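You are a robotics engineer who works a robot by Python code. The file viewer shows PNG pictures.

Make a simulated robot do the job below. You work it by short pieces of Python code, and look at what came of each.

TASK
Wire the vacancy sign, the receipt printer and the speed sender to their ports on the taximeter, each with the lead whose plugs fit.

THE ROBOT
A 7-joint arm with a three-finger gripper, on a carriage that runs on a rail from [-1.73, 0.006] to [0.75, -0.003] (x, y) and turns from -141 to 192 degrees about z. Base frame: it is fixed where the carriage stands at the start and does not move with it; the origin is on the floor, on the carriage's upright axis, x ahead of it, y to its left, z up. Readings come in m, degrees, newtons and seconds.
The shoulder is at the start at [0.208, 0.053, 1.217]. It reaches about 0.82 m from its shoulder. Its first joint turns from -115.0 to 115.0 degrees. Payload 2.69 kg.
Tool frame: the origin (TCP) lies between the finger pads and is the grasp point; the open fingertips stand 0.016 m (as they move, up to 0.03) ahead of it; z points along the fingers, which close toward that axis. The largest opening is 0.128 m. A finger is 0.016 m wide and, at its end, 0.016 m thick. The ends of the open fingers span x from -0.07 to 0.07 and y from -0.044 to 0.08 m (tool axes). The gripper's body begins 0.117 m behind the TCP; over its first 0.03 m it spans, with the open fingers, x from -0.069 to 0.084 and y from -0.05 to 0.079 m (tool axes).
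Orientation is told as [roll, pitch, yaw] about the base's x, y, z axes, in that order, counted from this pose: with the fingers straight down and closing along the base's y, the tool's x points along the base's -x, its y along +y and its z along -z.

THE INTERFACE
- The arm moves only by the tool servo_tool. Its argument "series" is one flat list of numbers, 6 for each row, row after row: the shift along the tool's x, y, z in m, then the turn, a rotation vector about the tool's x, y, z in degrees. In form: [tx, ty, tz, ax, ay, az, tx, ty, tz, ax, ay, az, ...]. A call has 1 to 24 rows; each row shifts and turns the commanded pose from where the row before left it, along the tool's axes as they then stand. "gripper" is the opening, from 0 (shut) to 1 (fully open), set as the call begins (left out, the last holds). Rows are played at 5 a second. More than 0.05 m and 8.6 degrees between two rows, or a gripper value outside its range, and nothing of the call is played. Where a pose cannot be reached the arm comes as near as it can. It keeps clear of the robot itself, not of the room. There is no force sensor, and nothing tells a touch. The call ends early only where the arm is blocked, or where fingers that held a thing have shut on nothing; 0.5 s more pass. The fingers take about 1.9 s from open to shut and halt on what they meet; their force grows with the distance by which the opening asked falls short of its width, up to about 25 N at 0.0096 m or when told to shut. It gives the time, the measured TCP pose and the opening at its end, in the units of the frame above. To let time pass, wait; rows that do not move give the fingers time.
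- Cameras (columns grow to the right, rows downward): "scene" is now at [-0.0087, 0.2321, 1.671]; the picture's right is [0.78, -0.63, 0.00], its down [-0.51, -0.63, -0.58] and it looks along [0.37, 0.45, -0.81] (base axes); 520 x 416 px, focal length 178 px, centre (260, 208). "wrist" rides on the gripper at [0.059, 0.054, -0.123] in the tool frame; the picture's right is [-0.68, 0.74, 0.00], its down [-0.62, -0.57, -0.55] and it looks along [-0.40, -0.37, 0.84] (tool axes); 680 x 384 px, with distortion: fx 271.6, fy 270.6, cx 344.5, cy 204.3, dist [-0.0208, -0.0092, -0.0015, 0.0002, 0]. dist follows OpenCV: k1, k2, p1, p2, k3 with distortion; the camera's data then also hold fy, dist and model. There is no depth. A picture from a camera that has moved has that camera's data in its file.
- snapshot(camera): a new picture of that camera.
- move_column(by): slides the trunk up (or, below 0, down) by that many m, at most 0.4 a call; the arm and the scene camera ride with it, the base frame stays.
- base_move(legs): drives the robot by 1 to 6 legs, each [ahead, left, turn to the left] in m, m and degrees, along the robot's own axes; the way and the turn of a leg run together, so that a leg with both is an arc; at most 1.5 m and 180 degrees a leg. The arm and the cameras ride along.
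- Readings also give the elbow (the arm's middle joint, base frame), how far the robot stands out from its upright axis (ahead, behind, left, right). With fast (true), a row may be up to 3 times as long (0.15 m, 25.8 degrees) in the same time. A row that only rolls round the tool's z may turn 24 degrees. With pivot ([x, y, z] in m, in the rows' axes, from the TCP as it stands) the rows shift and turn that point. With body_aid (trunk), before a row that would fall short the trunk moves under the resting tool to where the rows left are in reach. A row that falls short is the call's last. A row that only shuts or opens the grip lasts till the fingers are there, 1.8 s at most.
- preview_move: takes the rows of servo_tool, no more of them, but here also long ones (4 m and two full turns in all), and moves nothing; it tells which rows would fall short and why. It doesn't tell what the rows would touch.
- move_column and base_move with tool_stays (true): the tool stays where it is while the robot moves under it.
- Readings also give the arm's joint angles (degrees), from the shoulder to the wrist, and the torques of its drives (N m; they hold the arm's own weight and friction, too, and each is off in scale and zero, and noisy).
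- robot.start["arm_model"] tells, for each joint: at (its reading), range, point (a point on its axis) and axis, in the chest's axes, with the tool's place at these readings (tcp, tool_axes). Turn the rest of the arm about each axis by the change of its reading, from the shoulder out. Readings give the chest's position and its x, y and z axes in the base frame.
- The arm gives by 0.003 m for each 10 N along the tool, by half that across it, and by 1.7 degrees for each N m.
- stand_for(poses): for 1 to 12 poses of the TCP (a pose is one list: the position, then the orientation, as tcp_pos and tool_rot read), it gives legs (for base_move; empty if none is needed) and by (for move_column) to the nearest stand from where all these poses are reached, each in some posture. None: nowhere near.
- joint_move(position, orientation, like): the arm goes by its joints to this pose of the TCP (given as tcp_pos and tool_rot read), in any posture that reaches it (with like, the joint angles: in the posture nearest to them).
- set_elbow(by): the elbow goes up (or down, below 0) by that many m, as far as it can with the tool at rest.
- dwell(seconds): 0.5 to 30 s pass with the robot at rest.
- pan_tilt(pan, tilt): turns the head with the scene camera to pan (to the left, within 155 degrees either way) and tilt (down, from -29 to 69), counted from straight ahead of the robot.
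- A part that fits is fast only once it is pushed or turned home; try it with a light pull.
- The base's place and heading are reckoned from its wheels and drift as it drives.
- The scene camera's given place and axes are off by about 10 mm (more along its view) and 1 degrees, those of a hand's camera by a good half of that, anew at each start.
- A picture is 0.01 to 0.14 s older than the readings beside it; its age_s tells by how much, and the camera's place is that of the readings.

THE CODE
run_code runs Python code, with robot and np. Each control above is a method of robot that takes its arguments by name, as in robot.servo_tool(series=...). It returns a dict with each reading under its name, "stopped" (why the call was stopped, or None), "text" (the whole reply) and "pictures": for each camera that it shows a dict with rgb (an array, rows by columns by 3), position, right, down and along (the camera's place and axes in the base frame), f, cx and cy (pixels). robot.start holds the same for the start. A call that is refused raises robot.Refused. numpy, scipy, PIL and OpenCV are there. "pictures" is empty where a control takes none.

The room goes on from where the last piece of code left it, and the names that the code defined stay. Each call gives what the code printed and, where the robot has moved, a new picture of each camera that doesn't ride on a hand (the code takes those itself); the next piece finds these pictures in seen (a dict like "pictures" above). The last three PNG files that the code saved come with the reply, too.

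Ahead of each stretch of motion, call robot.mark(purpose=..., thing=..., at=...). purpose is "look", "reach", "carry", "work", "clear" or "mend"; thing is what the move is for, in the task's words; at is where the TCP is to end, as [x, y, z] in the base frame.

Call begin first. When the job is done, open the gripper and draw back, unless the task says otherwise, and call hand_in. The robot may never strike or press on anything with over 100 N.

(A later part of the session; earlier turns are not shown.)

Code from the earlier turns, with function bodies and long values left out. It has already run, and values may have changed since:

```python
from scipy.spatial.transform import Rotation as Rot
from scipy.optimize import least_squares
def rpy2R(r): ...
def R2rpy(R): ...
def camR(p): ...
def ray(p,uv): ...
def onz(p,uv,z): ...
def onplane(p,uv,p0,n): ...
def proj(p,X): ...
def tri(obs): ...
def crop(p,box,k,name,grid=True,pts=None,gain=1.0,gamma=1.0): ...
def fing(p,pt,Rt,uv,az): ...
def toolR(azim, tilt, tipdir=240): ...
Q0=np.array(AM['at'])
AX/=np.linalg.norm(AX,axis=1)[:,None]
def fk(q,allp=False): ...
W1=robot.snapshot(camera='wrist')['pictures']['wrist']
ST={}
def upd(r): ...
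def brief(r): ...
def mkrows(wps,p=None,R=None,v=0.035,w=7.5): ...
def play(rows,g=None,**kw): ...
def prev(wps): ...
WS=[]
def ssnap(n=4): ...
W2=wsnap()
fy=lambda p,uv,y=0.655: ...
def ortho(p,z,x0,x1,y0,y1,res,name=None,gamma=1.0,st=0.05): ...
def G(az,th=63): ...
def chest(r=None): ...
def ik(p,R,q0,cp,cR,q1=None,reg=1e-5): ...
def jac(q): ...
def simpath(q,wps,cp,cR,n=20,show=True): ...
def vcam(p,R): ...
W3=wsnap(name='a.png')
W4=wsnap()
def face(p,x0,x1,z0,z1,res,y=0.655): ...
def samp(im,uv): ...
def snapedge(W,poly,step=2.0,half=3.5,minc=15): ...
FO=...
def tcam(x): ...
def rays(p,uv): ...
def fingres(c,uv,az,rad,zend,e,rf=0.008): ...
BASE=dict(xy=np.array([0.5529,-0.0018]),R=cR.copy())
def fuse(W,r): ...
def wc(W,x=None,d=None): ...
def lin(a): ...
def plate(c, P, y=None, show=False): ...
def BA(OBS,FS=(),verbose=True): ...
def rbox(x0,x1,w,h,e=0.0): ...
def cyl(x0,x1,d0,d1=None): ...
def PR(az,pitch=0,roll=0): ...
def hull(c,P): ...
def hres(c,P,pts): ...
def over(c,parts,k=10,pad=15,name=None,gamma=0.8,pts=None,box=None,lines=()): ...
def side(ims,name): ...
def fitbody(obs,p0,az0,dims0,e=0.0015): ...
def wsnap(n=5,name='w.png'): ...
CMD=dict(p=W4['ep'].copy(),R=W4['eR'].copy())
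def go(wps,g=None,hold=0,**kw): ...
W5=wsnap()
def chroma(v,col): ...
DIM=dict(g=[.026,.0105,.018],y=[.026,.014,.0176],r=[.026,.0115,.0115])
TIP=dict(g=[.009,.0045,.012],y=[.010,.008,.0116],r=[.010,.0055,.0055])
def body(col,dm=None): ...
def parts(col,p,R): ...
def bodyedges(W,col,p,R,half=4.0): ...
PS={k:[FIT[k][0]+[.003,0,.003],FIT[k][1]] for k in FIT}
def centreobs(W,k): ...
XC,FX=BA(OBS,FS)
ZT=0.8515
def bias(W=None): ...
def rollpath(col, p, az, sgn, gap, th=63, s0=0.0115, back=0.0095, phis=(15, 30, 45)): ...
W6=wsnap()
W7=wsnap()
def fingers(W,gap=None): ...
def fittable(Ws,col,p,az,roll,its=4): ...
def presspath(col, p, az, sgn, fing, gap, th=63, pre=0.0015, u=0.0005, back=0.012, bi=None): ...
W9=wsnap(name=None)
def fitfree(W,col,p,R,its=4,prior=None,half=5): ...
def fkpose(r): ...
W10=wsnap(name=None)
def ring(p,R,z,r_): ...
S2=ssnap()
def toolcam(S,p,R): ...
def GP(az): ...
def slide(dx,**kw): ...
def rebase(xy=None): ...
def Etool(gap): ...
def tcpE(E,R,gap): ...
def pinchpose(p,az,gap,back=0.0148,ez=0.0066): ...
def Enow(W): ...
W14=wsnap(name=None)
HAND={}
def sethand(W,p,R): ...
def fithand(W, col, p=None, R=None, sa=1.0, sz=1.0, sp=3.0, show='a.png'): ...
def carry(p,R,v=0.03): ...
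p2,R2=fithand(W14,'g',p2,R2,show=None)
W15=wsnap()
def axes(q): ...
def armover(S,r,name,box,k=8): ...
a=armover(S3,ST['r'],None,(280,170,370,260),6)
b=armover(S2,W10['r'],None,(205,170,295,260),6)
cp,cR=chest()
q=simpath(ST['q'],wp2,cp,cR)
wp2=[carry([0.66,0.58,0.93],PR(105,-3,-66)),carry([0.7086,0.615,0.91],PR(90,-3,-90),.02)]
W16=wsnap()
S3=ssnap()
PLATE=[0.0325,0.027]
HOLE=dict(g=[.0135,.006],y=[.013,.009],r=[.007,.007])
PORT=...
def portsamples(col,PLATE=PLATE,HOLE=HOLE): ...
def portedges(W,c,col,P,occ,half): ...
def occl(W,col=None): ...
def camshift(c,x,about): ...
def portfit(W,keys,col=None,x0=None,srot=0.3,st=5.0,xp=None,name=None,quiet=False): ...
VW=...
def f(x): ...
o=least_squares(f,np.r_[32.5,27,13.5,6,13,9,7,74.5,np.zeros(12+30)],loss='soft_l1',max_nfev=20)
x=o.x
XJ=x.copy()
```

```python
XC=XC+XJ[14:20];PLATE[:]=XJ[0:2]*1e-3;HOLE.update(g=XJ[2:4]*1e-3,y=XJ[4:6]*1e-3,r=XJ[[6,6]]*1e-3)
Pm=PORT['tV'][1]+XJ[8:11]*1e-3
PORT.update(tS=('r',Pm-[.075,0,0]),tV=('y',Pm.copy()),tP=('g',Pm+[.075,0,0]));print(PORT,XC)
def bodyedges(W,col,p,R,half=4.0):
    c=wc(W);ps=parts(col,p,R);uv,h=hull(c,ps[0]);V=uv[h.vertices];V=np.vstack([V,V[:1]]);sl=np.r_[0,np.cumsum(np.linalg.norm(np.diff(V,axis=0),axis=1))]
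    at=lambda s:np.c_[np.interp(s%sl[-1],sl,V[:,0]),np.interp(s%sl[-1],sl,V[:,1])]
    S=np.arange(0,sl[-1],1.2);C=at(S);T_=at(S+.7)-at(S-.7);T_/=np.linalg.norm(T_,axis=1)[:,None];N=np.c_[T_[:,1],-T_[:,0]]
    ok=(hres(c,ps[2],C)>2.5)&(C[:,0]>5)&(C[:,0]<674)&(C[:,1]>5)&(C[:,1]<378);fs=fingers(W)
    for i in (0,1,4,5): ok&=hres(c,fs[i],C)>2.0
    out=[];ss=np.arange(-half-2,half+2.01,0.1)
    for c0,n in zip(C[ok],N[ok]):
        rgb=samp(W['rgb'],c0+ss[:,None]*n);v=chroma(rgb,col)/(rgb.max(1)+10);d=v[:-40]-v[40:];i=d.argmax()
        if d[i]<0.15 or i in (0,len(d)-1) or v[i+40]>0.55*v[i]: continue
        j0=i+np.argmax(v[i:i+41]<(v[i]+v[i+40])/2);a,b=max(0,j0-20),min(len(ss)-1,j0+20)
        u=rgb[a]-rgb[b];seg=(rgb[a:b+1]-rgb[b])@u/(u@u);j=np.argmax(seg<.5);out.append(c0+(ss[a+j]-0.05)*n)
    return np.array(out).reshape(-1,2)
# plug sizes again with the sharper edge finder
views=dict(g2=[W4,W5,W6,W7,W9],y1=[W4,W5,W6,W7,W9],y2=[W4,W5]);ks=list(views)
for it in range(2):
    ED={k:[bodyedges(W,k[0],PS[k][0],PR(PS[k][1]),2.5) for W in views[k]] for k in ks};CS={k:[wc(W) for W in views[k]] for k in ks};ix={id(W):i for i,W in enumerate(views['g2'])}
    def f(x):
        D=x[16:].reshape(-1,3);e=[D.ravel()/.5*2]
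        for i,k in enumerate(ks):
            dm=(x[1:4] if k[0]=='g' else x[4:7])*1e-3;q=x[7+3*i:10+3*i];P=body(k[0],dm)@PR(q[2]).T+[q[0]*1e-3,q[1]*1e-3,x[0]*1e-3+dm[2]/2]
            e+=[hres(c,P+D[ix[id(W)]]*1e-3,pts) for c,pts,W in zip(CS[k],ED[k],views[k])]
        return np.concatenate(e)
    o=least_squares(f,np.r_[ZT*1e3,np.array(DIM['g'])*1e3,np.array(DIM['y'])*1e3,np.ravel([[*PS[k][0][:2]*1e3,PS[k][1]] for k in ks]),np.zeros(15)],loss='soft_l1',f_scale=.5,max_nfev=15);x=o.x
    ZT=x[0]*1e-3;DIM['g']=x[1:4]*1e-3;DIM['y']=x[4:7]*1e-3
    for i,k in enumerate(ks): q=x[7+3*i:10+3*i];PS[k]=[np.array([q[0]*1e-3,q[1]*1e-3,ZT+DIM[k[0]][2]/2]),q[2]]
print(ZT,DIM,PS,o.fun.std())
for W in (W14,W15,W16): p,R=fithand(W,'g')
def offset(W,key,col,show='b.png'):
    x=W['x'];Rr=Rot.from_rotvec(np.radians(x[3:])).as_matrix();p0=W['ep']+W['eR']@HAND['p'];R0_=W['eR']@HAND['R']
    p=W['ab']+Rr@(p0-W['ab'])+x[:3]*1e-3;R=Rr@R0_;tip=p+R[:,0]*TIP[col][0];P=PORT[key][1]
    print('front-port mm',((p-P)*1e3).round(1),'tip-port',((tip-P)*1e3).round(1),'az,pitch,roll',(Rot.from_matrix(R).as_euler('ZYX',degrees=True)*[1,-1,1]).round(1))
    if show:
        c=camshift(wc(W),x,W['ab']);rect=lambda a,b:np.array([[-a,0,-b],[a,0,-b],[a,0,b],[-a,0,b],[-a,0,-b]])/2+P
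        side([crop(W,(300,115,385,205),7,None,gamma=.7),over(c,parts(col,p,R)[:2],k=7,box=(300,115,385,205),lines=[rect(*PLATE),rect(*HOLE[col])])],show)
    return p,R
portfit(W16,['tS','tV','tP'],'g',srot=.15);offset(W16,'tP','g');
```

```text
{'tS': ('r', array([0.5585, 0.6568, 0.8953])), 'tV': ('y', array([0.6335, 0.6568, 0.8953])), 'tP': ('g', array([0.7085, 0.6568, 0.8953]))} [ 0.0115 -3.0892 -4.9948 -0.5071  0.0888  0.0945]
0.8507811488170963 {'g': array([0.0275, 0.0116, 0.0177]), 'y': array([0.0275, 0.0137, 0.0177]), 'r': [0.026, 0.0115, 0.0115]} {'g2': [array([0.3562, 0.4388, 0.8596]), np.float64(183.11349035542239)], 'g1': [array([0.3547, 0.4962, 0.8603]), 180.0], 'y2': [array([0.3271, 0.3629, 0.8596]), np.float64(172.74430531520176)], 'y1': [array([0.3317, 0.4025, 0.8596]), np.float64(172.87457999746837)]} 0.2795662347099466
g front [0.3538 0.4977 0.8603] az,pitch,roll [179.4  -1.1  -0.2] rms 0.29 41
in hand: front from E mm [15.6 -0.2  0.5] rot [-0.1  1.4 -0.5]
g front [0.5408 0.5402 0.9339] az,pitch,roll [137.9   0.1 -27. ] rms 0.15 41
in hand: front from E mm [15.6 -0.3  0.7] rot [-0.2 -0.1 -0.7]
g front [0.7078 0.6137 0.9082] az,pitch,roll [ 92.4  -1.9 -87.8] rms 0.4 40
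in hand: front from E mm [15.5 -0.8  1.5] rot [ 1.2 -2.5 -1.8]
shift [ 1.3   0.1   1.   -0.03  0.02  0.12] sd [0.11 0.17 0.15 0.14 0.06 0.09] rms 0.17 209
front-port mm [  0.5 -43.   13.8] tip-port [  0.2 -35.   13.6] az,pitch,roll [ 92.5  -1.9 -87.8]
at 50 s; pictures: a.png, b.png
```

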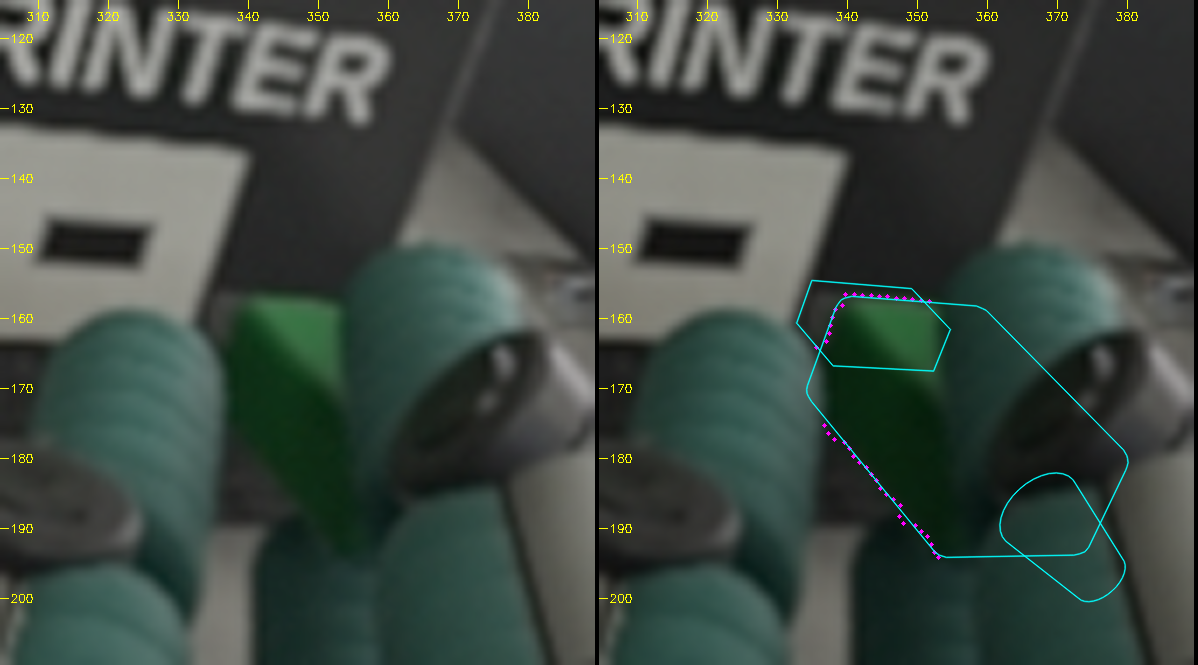

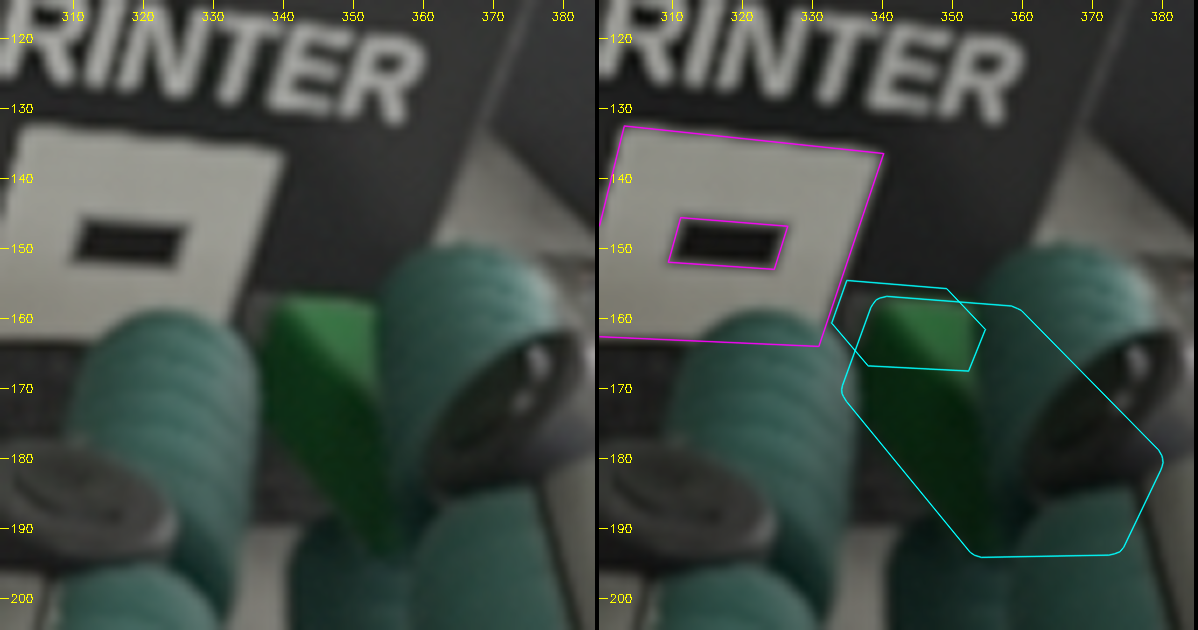

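```python
fithand(W15,'g',show=None);fithand(W15,'g',show=None);H15=dict(HAND)
p,R=offset(W16,'tP','g',None)
def toport(p,R,key,col,dy,dR=None):
    tip=p+R[:,0]*TIP[col][0];d=PORT[key][1]+[0,dy,0]-tip
    if dR is None: return CMD['p']+d,CMD['R']
    tt=HAND['p']+HAND['R'][:,0]*TIP[col][0];Rn=dR@CMD['R'];return CMD['p']+CMD['R']@tt+d-Rn@tt,Rn
tp,Rn=toport(p,R,'tP','g',-0.0045)
r=go([(tp+[0,-0.008,0.001],Rn,.009),(tp,Rn,.004)])
W17=wsnap(name=None);fithand(W17,'g',sa=.3,sz=.4,sp=1.5);portfit(W17,['tS','tV','tP'],'g',srot=.15);p,R=offset(W17,'tP','g');
```

```text
g front [0.5408 0.5401 0.934 ] az,pitch,roll [138.    0.7 -27. ] rms 0.15 39
in hand: front from E mm [15.6 -0.4  0.8] rot [-0.1 -0.7 -0.9]
g front [0.5408 0.5402 0.934 ] az,pitch,roll [137.9   0.5 -27. ] rms 0.16 40
in hand: front from E mm [15.6 -0.4  0.7] rot [-0.1 -0.5 -0.9]
front-port mm [  1.3 -43.   13.4] tip-port [  1.3 -35.   13. ] az,pitch,roll [ 90.6  -2.9 -89.1]
t 51.5 p [0.6885, 0.6075, 0.8991] rot [85.6, 29.1, -29.1] gap 0.0159 q [-50.8, 83.0, 112.1, 70.4, 120.1, 107.3, -96.0] tq [-0.52, 0.03, -14.7, -1.36, -0.04, 1.37, -0.01] chest [0.397, -0.0011, 1.2922] STOP None
WS 15 est-cmd mm [-0.1 -0.8 -1.2] fk-cmd [-0.3 -0.7 -1.5] deg [-0.09  0.09 -0.07]
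g front [0.7072 0.6452 0.8956] az,pitch,roll [ 90.7  -3.2 -88.4] rms 1.02 40
in hand: front from E mm [15.6 -0.1  1.1] rot [ 0.4 -0.6 -0.6]
shift [ 0.81  0.31  1.33 -0.08  0.07  0.11] sd [0.05 0.24 0.14 0.16 0.07 0.11] rms 0.17 160
front-port mm [ -0.6 -11.3   1.6] tip-port [-0.7 -3.3  1.2] az,pitch,roll [ 90.8  -3.2 -88.4]
at 51 s; pictures: scene, a.png, b.png
```

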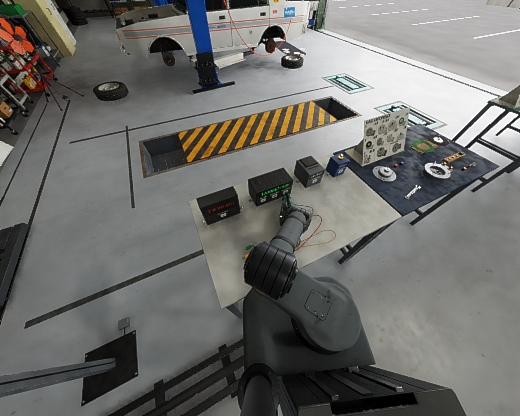

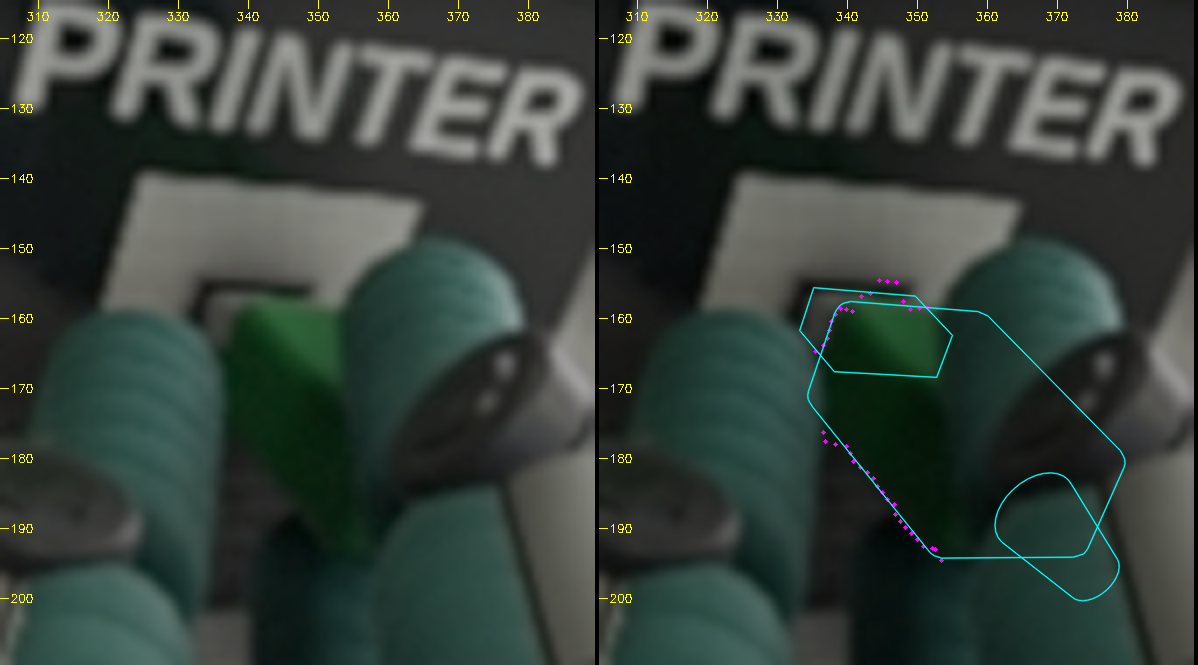

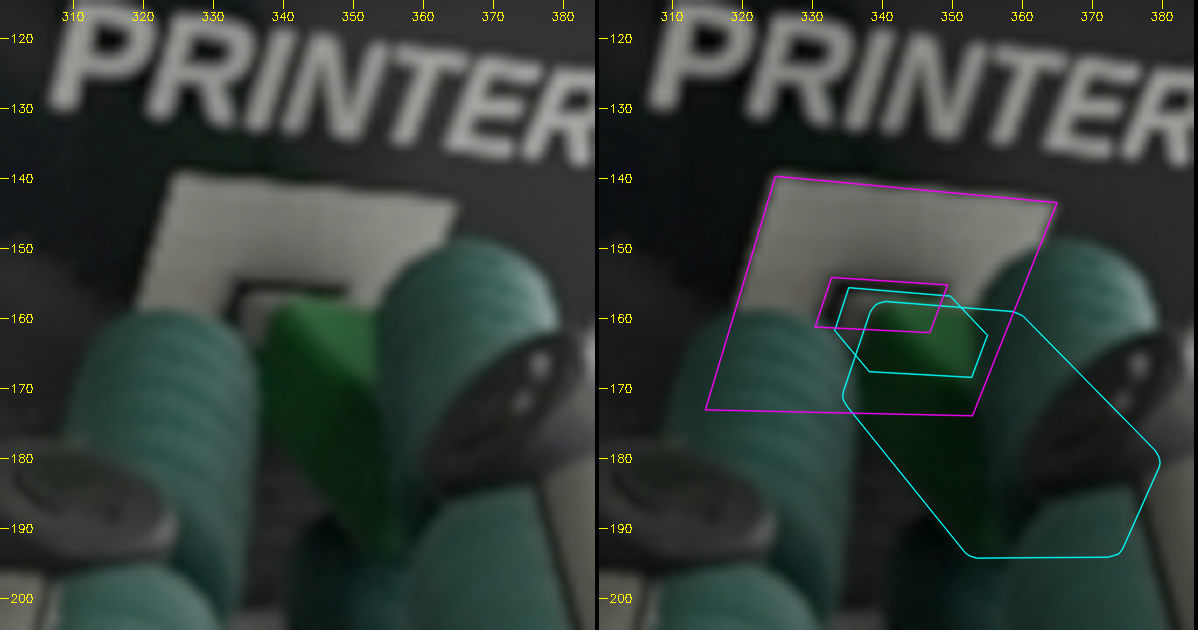

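```python
robot.mark(purpose='work',thing='push the printer lead plug into the PRINTER port',at=[float(x) for x in CMD['p']+[0,.012,-.001]])
tp=CMD['p']+[0.0005,0.0015,-0.0013]
r=go([(tp,None),(tp+[0,0.0045,0],None,.002)])
def check(key,keys,col,srot=.15):
    x=WS[-1]['x'];W=wsnap(name=None);portfit(W,keys,col,x0=x,srot=srot);return offset(W,key,col)
TK=['tS','tV','tP']
p,R=check('tP',TK,'g')
```

```text
t 52.6 p [0.6886, 0.6122, 0.8977] rot [85.7, 29.2, -29.2] gap 0.0159 q [-50.2, 81.7, 112.3, 69.7, 121.2, 106.7, -95.4] tq [-0.64, -1.22, -16.41, -2.35, -0.13, 1.22, 0.08] chest [0.3978, -0.0027, 1.2921] STOP None
WS 16 est-cmd mm [ 0.1 -2.5 -0.6] fk-cmd [ 0.2 -2.5 -0.8] deg [-0.05  0.19 -0.16]
shift [ 0.81 -0.57  1.19 -0.16  0.01  0.01] sd [0.04 0.22 0.14 0.2  0.06 0.1 ] rms 0.2 154
front-port mm [ 0.2 -7.9  0.7] tip-port [0.1 0.1 0.3] az,pitch,roll [ 90.6  -3.3 -88.3]
at 53 s; pictures: scene, b.png
```

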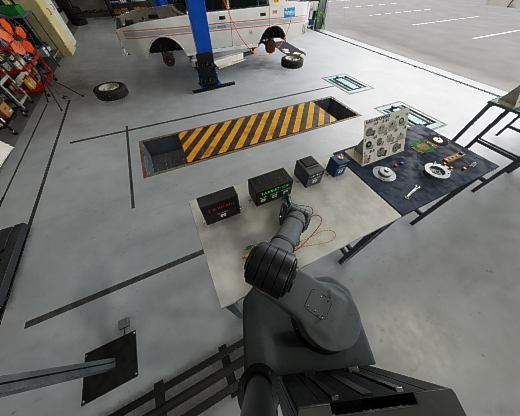

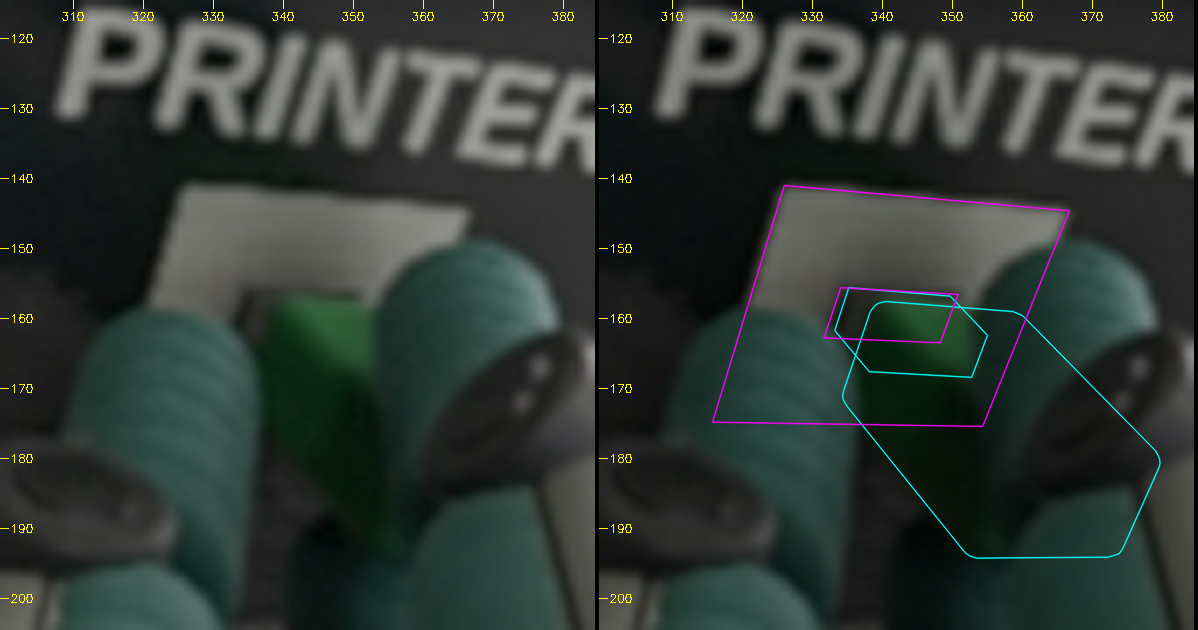

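```python
def force(r,r0):
    _,_,J=jac(r['joint angles']);J=BASE['R']@J[:3]*180/np.pi;sd=np.array([.4,.35,.35,.25,.1,.08,.05])
    F=np.linalg.lstsq(J.T/sd[:,None],(np.array(r['joint torques'])-r0['joint torques'])/sd,rcond=None)[0];print('push N',F.round(1));return F
rfree=W17['r'];force(ST['r'],rfree)
r=go([(CMD['p']+[-0.0003,-0.0005,-0.0009],None)])
p,R=check('tP',TK,'g');force(r,rfree);
```

```text
push N [ 2.4  5.7 -0.9]
t 52.9 p [0.6885, 0.6123, 0.8975] rot [85.8, 29.2, -29.2] gap 0.0159 q [-50.2, 81.6, 112.5, 69.5, 121.2, 106.8, -95.4] tq [-0.59, -0.89, -15.67, -1.75, -0.2, 0.93, 0.0] chest [0.398, -0.0027, 1.2921] STOP None
WS 17 est-cmd mm [-0.2 -1.8 -0.1] fk-cmd [-0.4 -1.8 -0.4] deg [ 0.04  0.16 -0.17]
shift [ 1.34 -0.62  1.49 -0.18  0.04  0.  ] sd [0.04 0.22 0.14 0.21 0.06 0.11] rms 0.19 154
front-port mm [ 0.2 -7.8  0.7] tip-port [0.1 0.2 0.3] az,pitch,roll [ 90.6  -3.2 -88.3]
push N [ 2.   5.1 -2.2]
at 53 s; pictures: scene, b.png
```

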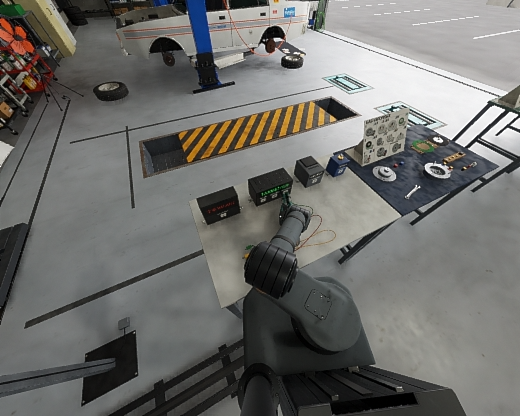

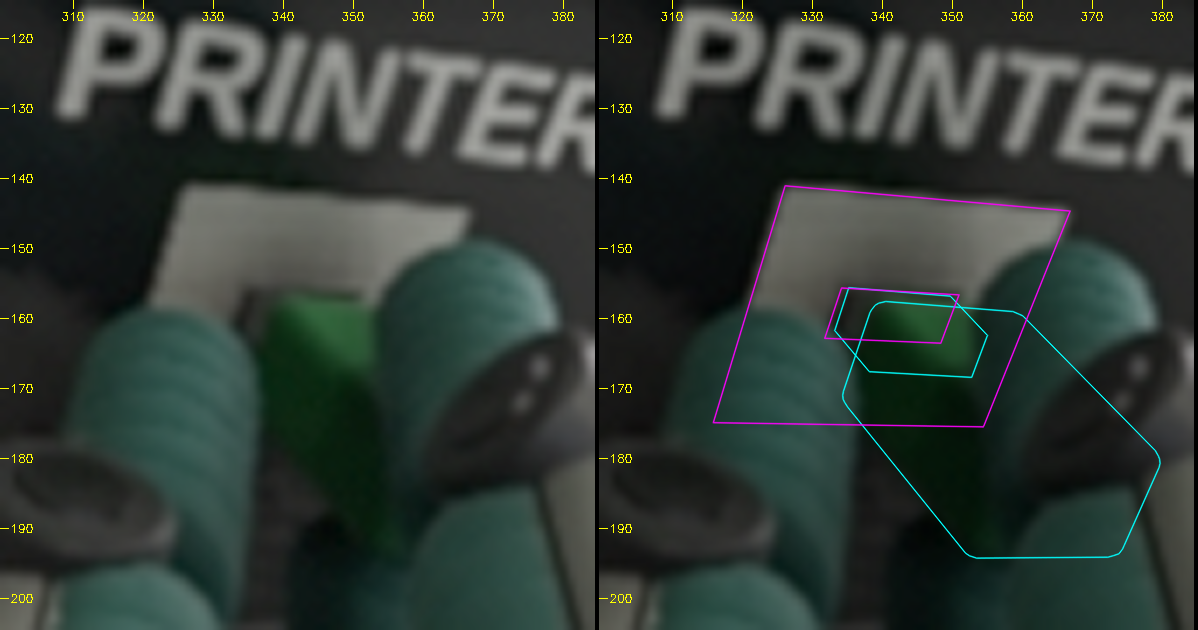

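```python
r=go([(CMD['p']+[-0.0003,0.0035,0.0002],None,.002)])
p,R=check('tP',TK,'g');force(r,rfree);
```

```text
t 53.6 p [0.688, 0.6129, 0.8989] rot [85.8, 29.2, -29.3] gap 0.0159 q [-50.2, 81.3, 112.4, 69.6, 121.8, 106.7, -95.3] tq [-2.34, -2.13, -17.57, -2.69, -0.42, 1.04, 0.01] chest [0.3978, -0.0032, 1.2921] STOP None
WS 18 est-cmd mm [ 0.3 -4.7 -0.1] fk-cmd [ 0.3 -4.5 -0.6] deg [ 0.04  0.17 -0.36]
shift [ 0.86 -0.6   1.31 -0.15  0.06  0.02] sd [0.04 0.22 0.14 0.19 0.07 0.11] rms 0.18 154
front-port mm [-0.  -7.3  0.7] tip-port [-0.1  0.7  0.3] az,pitch,roll [ 90.4  -3.2 -88.3]
push N [ 2.5  9.  -0.9]
at 54 s; pictures: scene, b.png
```

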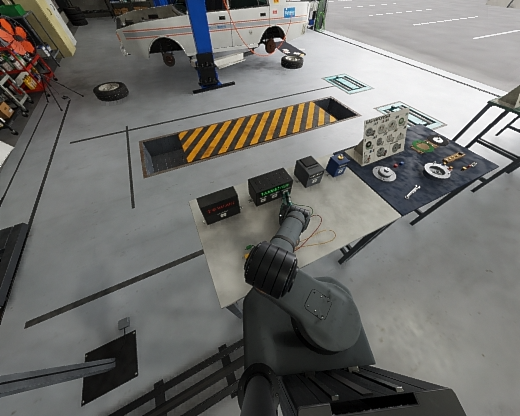

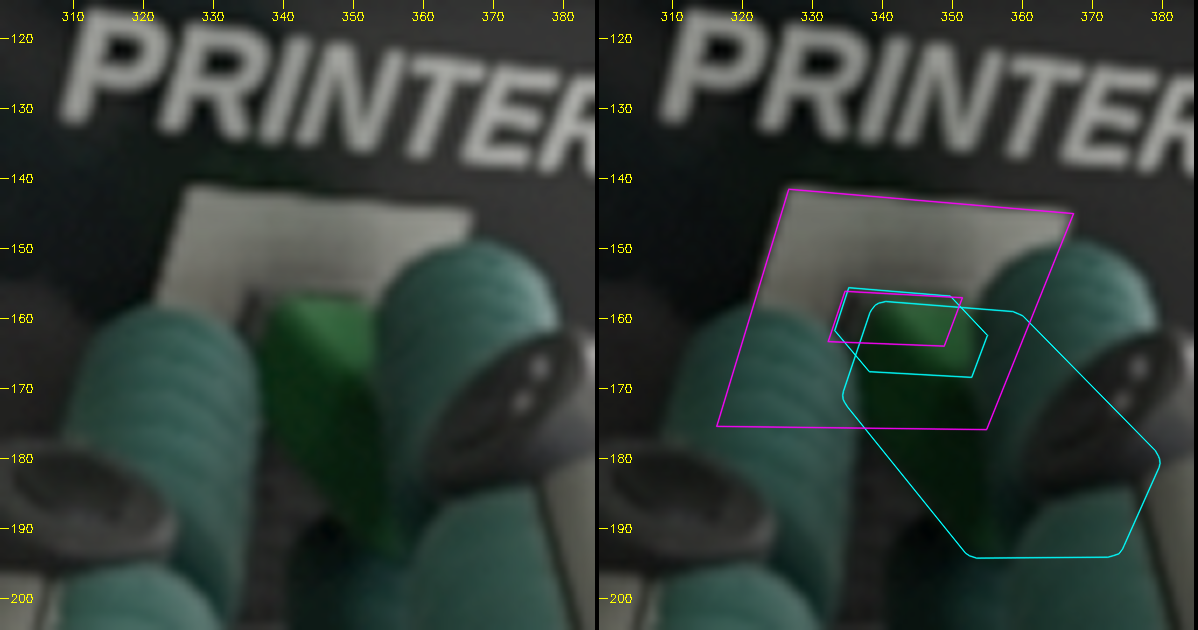

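```python
r=go([(CMD['p']+[0,-0.0038,0],None),(CMD['p']+[0,-0.0038,-0.0016],None)])
p,R=check('tP',TK,'g');force(r,rfree);
side([crop(W,(325,147,360,175),12,None,gamma=.6,gain=1.5) for W in (WS[15],WS[16],WS[-1])],'a.png')
```

```text
t 54.3 p [0.6881, 0.6129, 0.8986] rot [86.1, 29.3, -29.0] gap 0.0159 q [-50.0, 81.3, 112.8, 69.0, 121.3, 106.9, -95.4] tq [-0.86, -1.09, -14.22, -0.9, -0.31, 0.62, 0.06] chest [0.3979, -0.0028, 1.2922] STOP None
WS 19 est-cmd mm [ 0.4 -0.9  1.4] fk-cmd [ 0.4 -0.8  1. ] deg [ 0.3   0.01 -0.18]
shift [ 0.81 -0.57  1.   -0.17  0.02  0.01] sd [0.04 0.22 0.13 0.2  0.06 0.1 ] rms 0.18 154
front-port mm [-0.  -7.2  0.6] tip-port [-0.1  0.8  0.2] az,pitch,roll [ 90.6  -2.9 -88.5]
push N [ 0.7  3.5 -3.3]
at 54 s; pictures: scene, b.png, a.png
```

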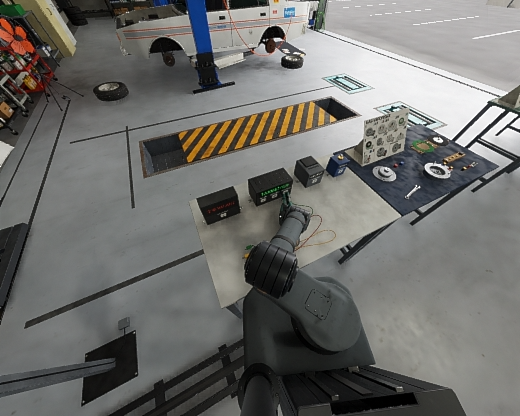

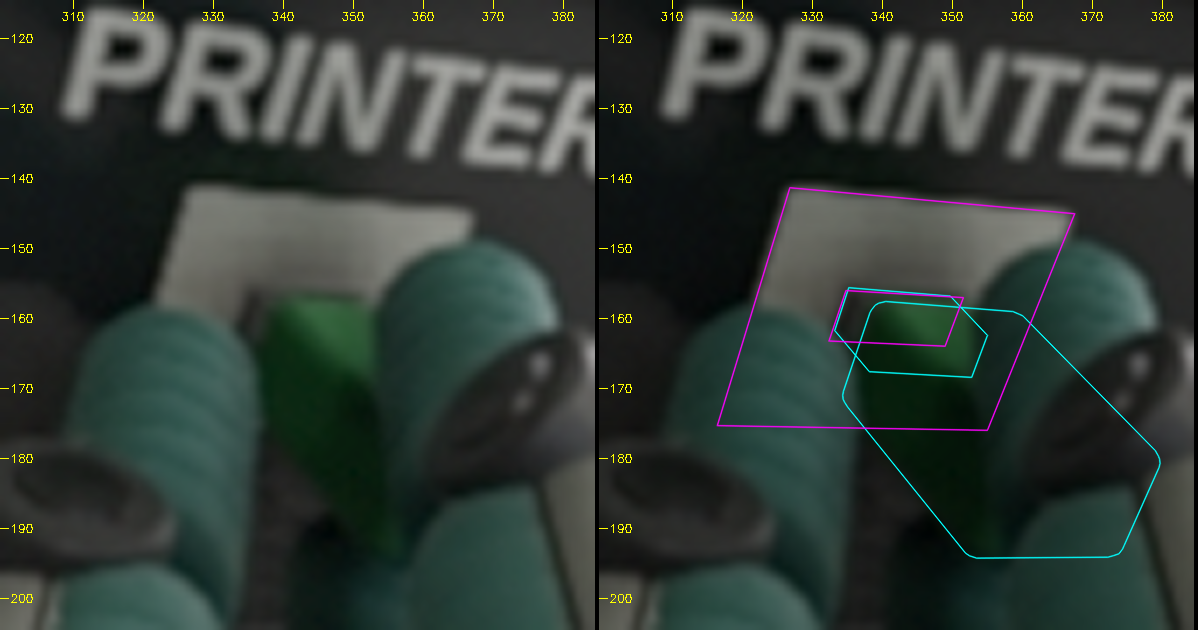

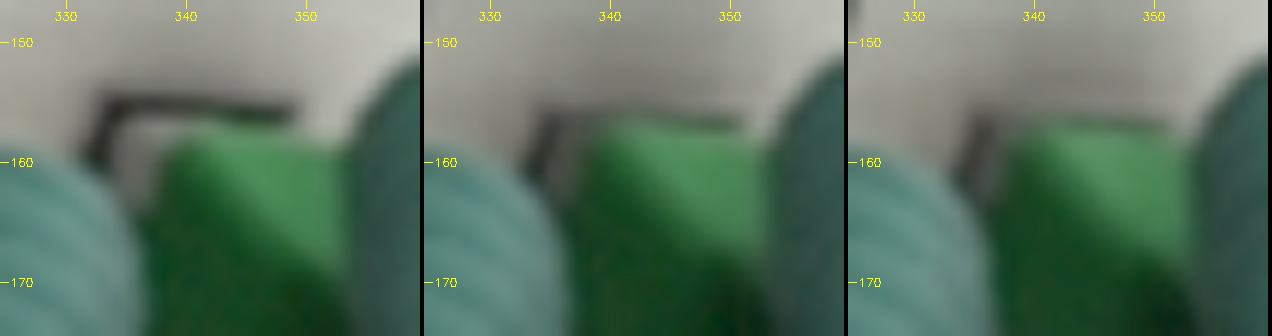

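```python
r=go([(CMD['p']+[0,0.002,0.002],None),(CMD['p']+[0.0005,0.0075,0.002],None,.002)])
p,R=check('tP',TK,'g');force(r,rfree);
side([crop(W,(325,147,360,175),12,None,gamma=.6,gain=1.5) for W in (WS[15],WS[16],WS[-1])],'a.png')
```

```text
t 55.3 p [0.6884, 0.6149, 0.8979] rot [85.7, 29.3, -29.6] gap 0.0159 q [-49.9, 80.3, 112.5, 69.3, 122.8, 106.4, -95.1] tq [-2.47, -3.52, -18.7, -3.45, -1.01, 0.71, 0.04] chest [0.398, -0.0038, 1.2923] STOP None
WS 20 est-cmd mm [-0.3 -5.6 -0.8] fk-cmd [-0.5 -5.2 -1.5] deg [ 0.    0.2  -0.55]
shift [ 0.73 -1.32  1.54 -0.14  0.03  0.  ] sd [0.04 0.21 0.14 0.18 0.07 0.1 ] rms 0.18 151
front-port mm [-0.1 -5.2  0.6] tip-port [-0.2  2.8  0.2] az,pitch,roll [ 90.2  -3.2 -88.3]
push N [ 3.4 14.2 -1.8]
at 55 s; pictures: scene, b.png, a.png
```

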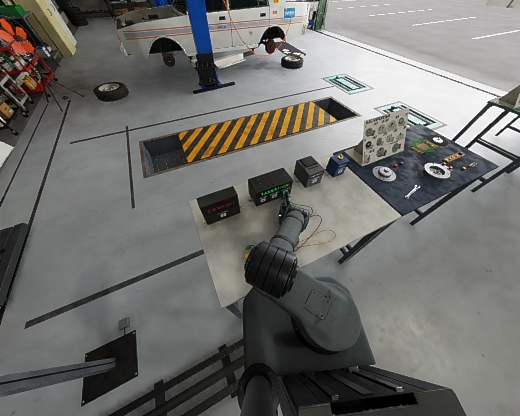

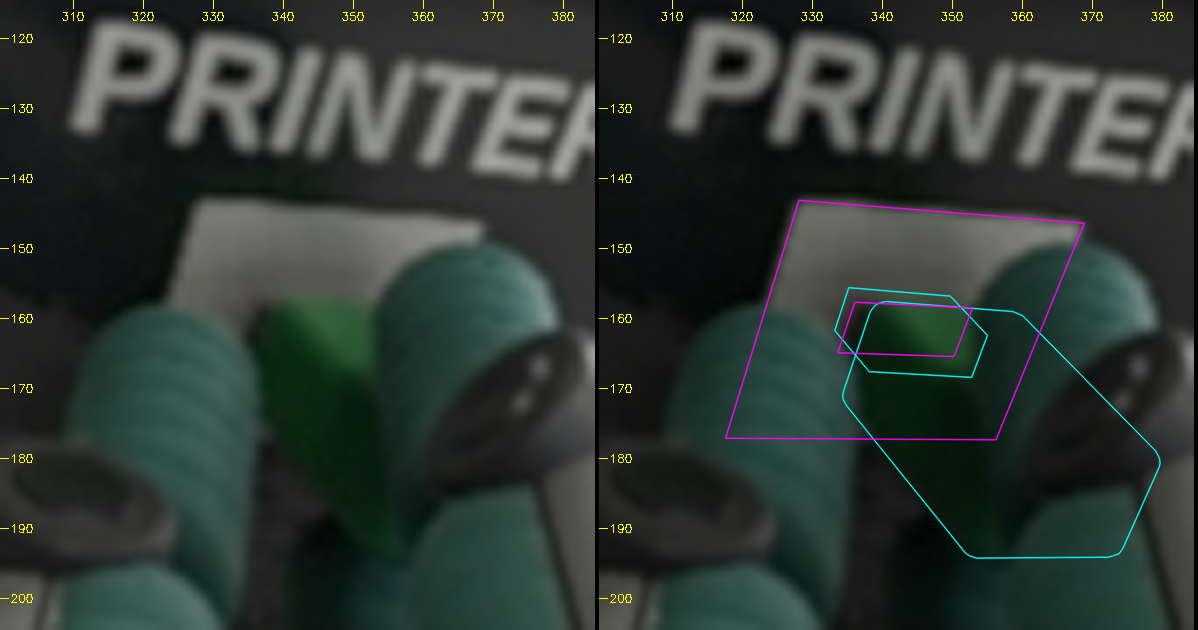

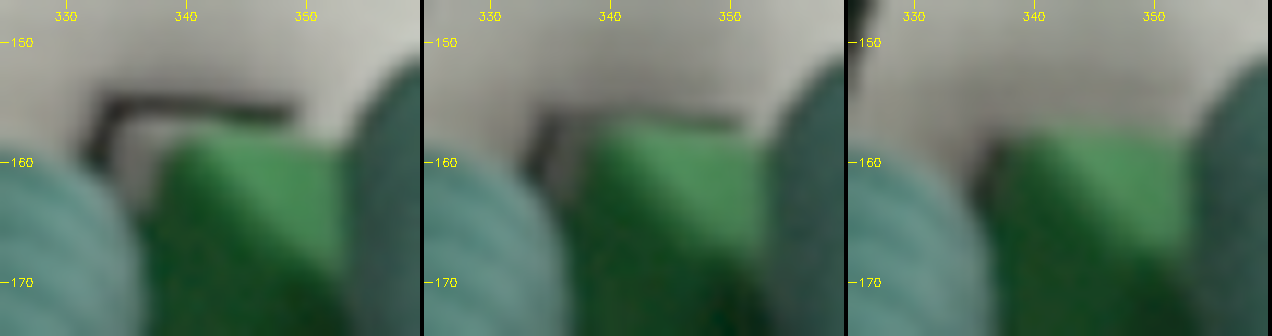

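```python
r=go([(CMD['p']+[0.0,0.0065,-0.0003],None,.002)])
p,R=check('tP',TK,'g');force(r,rfree);
side([crop(W,(325,147,360,175),12,None,gamma=.6,gain=1.5) for W in (WS[15],WS[-2],WS[-1])],'a.png')
```

```text
t 56.3 p [0.6884, 0.6182, 0.898] rot [85.4, 29.4, -29.7] gap 0.0159 q [-49.5, 79.1, 112.4, 69.0, 124.1, 105.7, -94.5] tq [-2.81, -4.75, -21.42, -5.25, -1.27, 0.87, 0.02] chest [0.3979, -0.0042, 1.2923] STOP None
WS 21 est-cmd mm [ 0.1 -8.  -0.7] fk-cmd [ 0.2 -7.4 -1.3] deg [-0.12  0.36 -0.67]
shift [ 0.25 -1.26  1.67 -0.29 -0.05 -0.08] sd [0.04 0.23 0.15 0.24 0.08 0.12] rms 0.17 144
front-port mm [-0.1 -1.1  0.4] tip-port [-0.1  6.9 -0.1] az,pitch,roll [ 90.   -3.5 -88.2]
push N [ 5.7 20.5 -0.9]
at 56 s; pictures: scene, b.png, a.png
```

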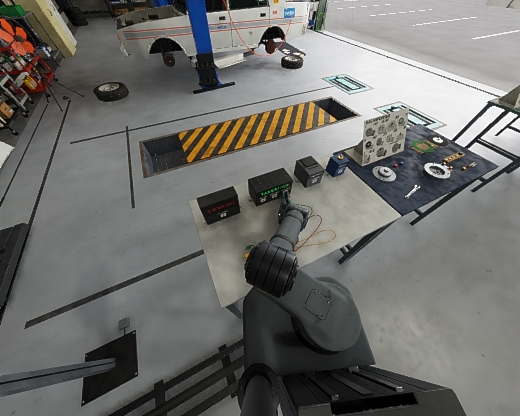

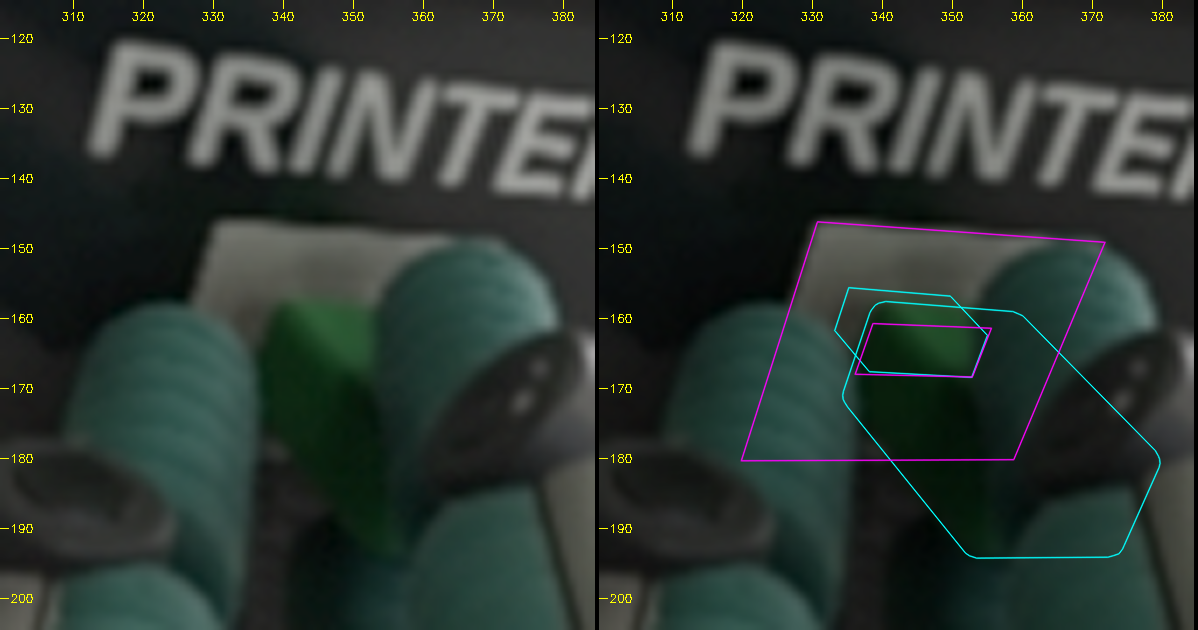

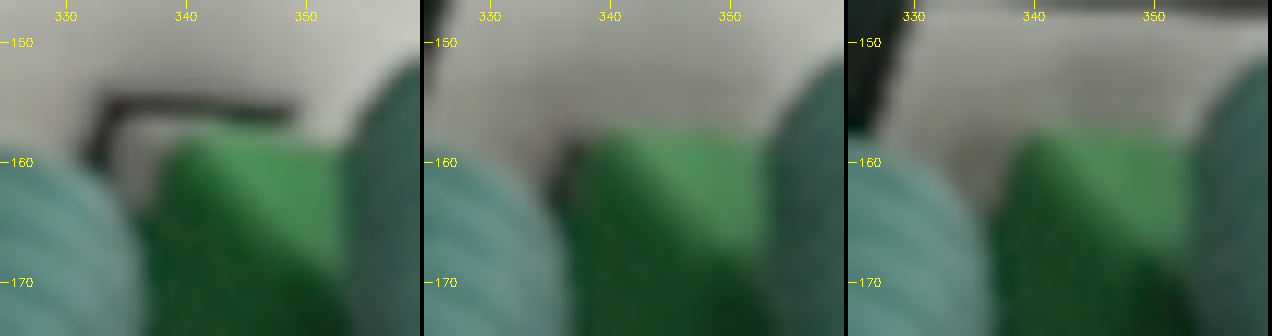

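```python
r=go([(CMD['p']+[0.0,0.002,0],None,.002)])
p,R=check('tP',TK,'g');force(r,rfree);
```

```text
t 56.8 p [0.6885, 0.6183, 0.8978] rot [85.4, 29.4, -29.8] gap 0.0159 q [-49.4, 78.8, 112.6, 68.8, 124.4, 105.6, -94.4] tq [-2.56, -5.08, -22.72, -6.23, -1.35, 0.71, 0.04] chest [0.3964, -0.0039, 1.292] STOP None
WS 22 est-cmd mm [-0.2 -9.7 -1.5] fk-cmd [-0.4 -8.9 -2.6] deg [-0.12  0.39 -0.75]
shift [ 0.59 -1.4   2.32 -0.31 -0.05 -0.09] sd [0.04 0.23 0.15 0.24 0.08 0.12] rms 0.18 144
front-port mm [-0.  -0.9  0.2] tip-port [-0.   7.1 -0.2] az,pitch,roll [ 89.9  -3.5 -88.2]
push N [ 8.  25.1 -2. ]
at 57 s; pictures: scene, b.png
```

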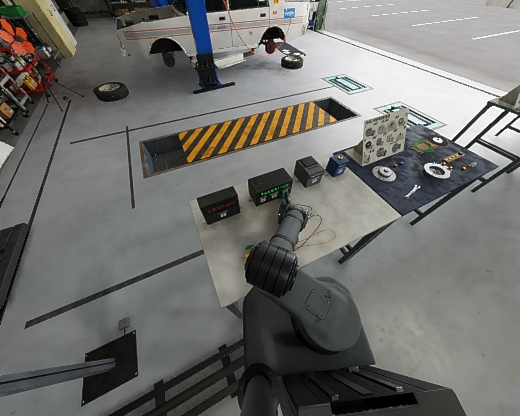

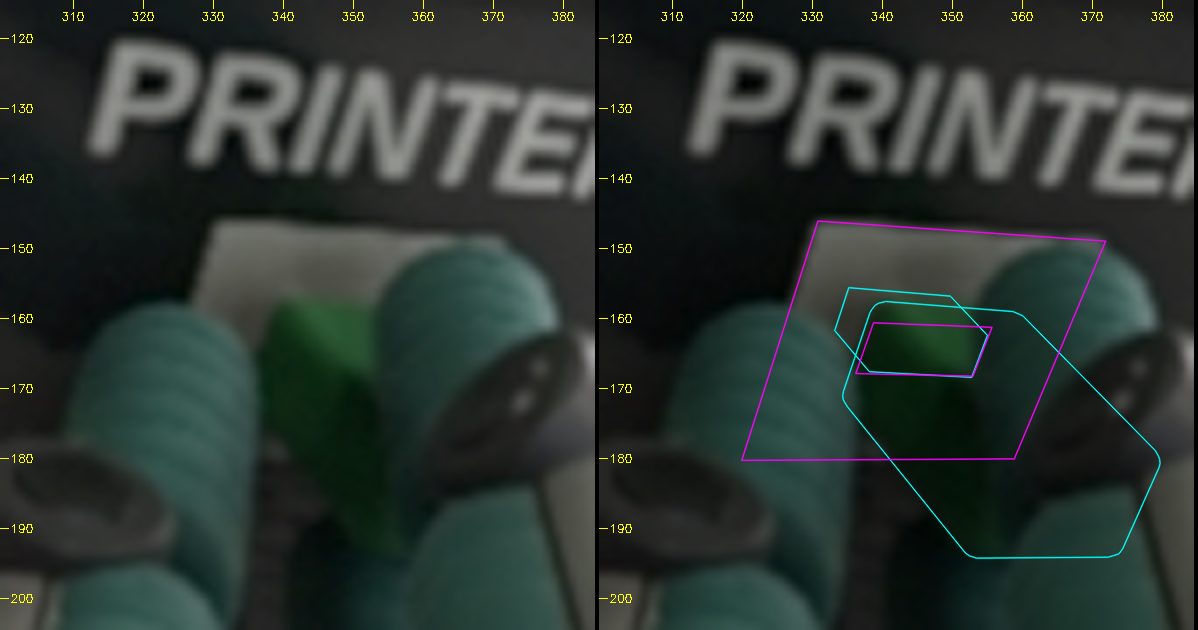

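```python
robot.mark(purpose='work',thing='light pull on the plug in the PRINTER port',at=[float(x) for x in CMD['p']+[0,-.013,0]])
r=go([(CMD['p']+[0.0,-0.0128,0],None,.005)])
p,R=check('tP',TK,'g');force(r,rfree);
```

```text
t 57.8 p [0.6881, 0.6181, 0.898] rot [85.6, 29.2, -29.1] gap 0.0159 q [-49.6, 80.2, 112.2, 69.4, 122.2, 106.0, -94.9] tq [0.07, 0.15, -16.13, -1.68, 0.03, 1.86, 0.07] chest [0.3976, -0.0017, 1.2908] STOP None
WS 23 est-cmd mm [-0.3  0.8 -0.1] fk-cmd [-0.5  1.  -0.3] deg [-0.16  0.17  0.01]
shift [ 1.2   0.52  0.92 -0.14  0.   -0.04] sd [0.04 0.22 0.15 0.18 0.07 0.11] rms 0.18 144
front-port mm [-0.  -1.1  0.3] tip-port [-0.1  6.9 -0.2] az,pitch,roll [ 90.7  -3.4 -88.4]
push N [ 0.2 -0.5  2.2]
at 58 s; pictures: scene, b.png
```

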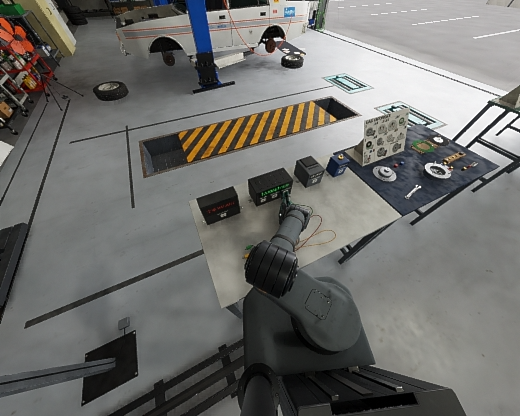

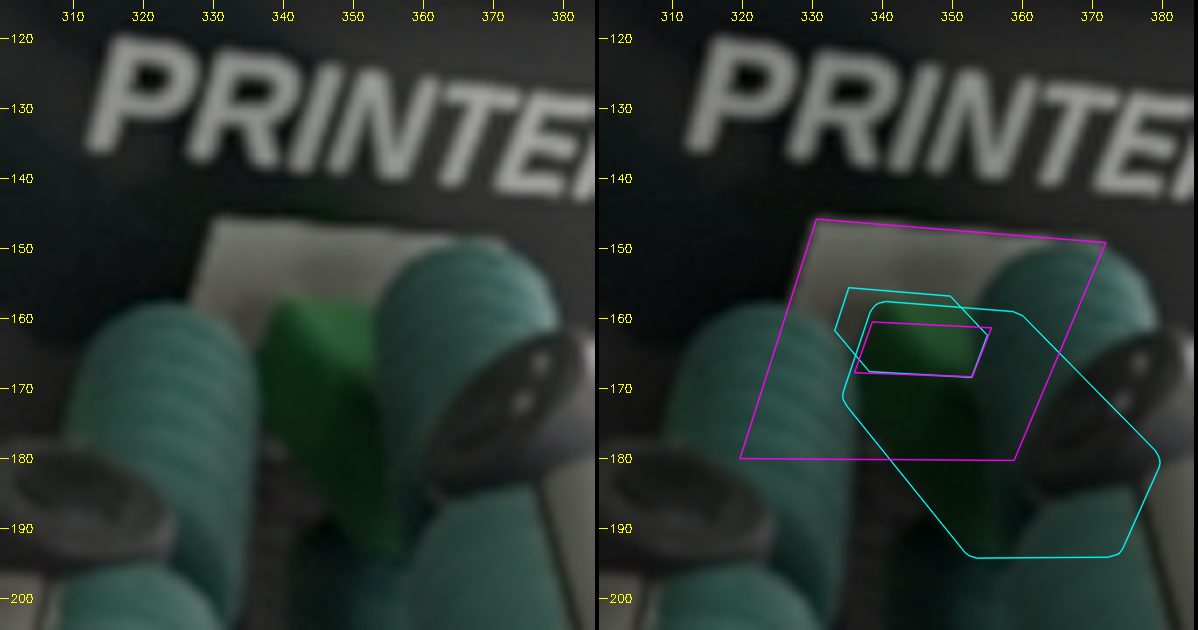

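```python
r=go([(CMD['p']+[0.0,-0.0014,-0.0003],None,.005)])
p,R=check('tP',TK,'g');force(r,rfree);crop(WS[-1],(0,0,680,384),1.5,'w.png',gamma=.75);
```

```text
t 58.2 p [0.6881, 0.618, 0.898] rot [85.5, 29.2, -29.0] gap 0.0159 q [-49.7, 80.5, 112.0, 69.6, 121.8, 106.1, -95.1] tq [-0.26, 2.13, -14.81, -0.96, 0.33, 2.2, -0.06] chest [0.3979, 0.0001, 1.2919] STOP None
WS 24 est-cmd mm [-0.3  2.1  1. ] fk-cmd [-0.4  2.2  1.3] deg [-0.2   0.12  0.15]
shift [ 1.2   0.59  0.18 -0.21  0.04 -0.06] sd [0.04 0.23 0.15 0.22 0.07 0.12] rms 0.18 144
front-port mm [-0.  -1.1  0.3] tip-port [-0.2  6.9 -0.1] az,pitch,roll [ 90.9  -3.5 -88.4]
push N [-1.9 -6.8  3.8]
at 58 s; pictures: scene, b.png, w.png
```

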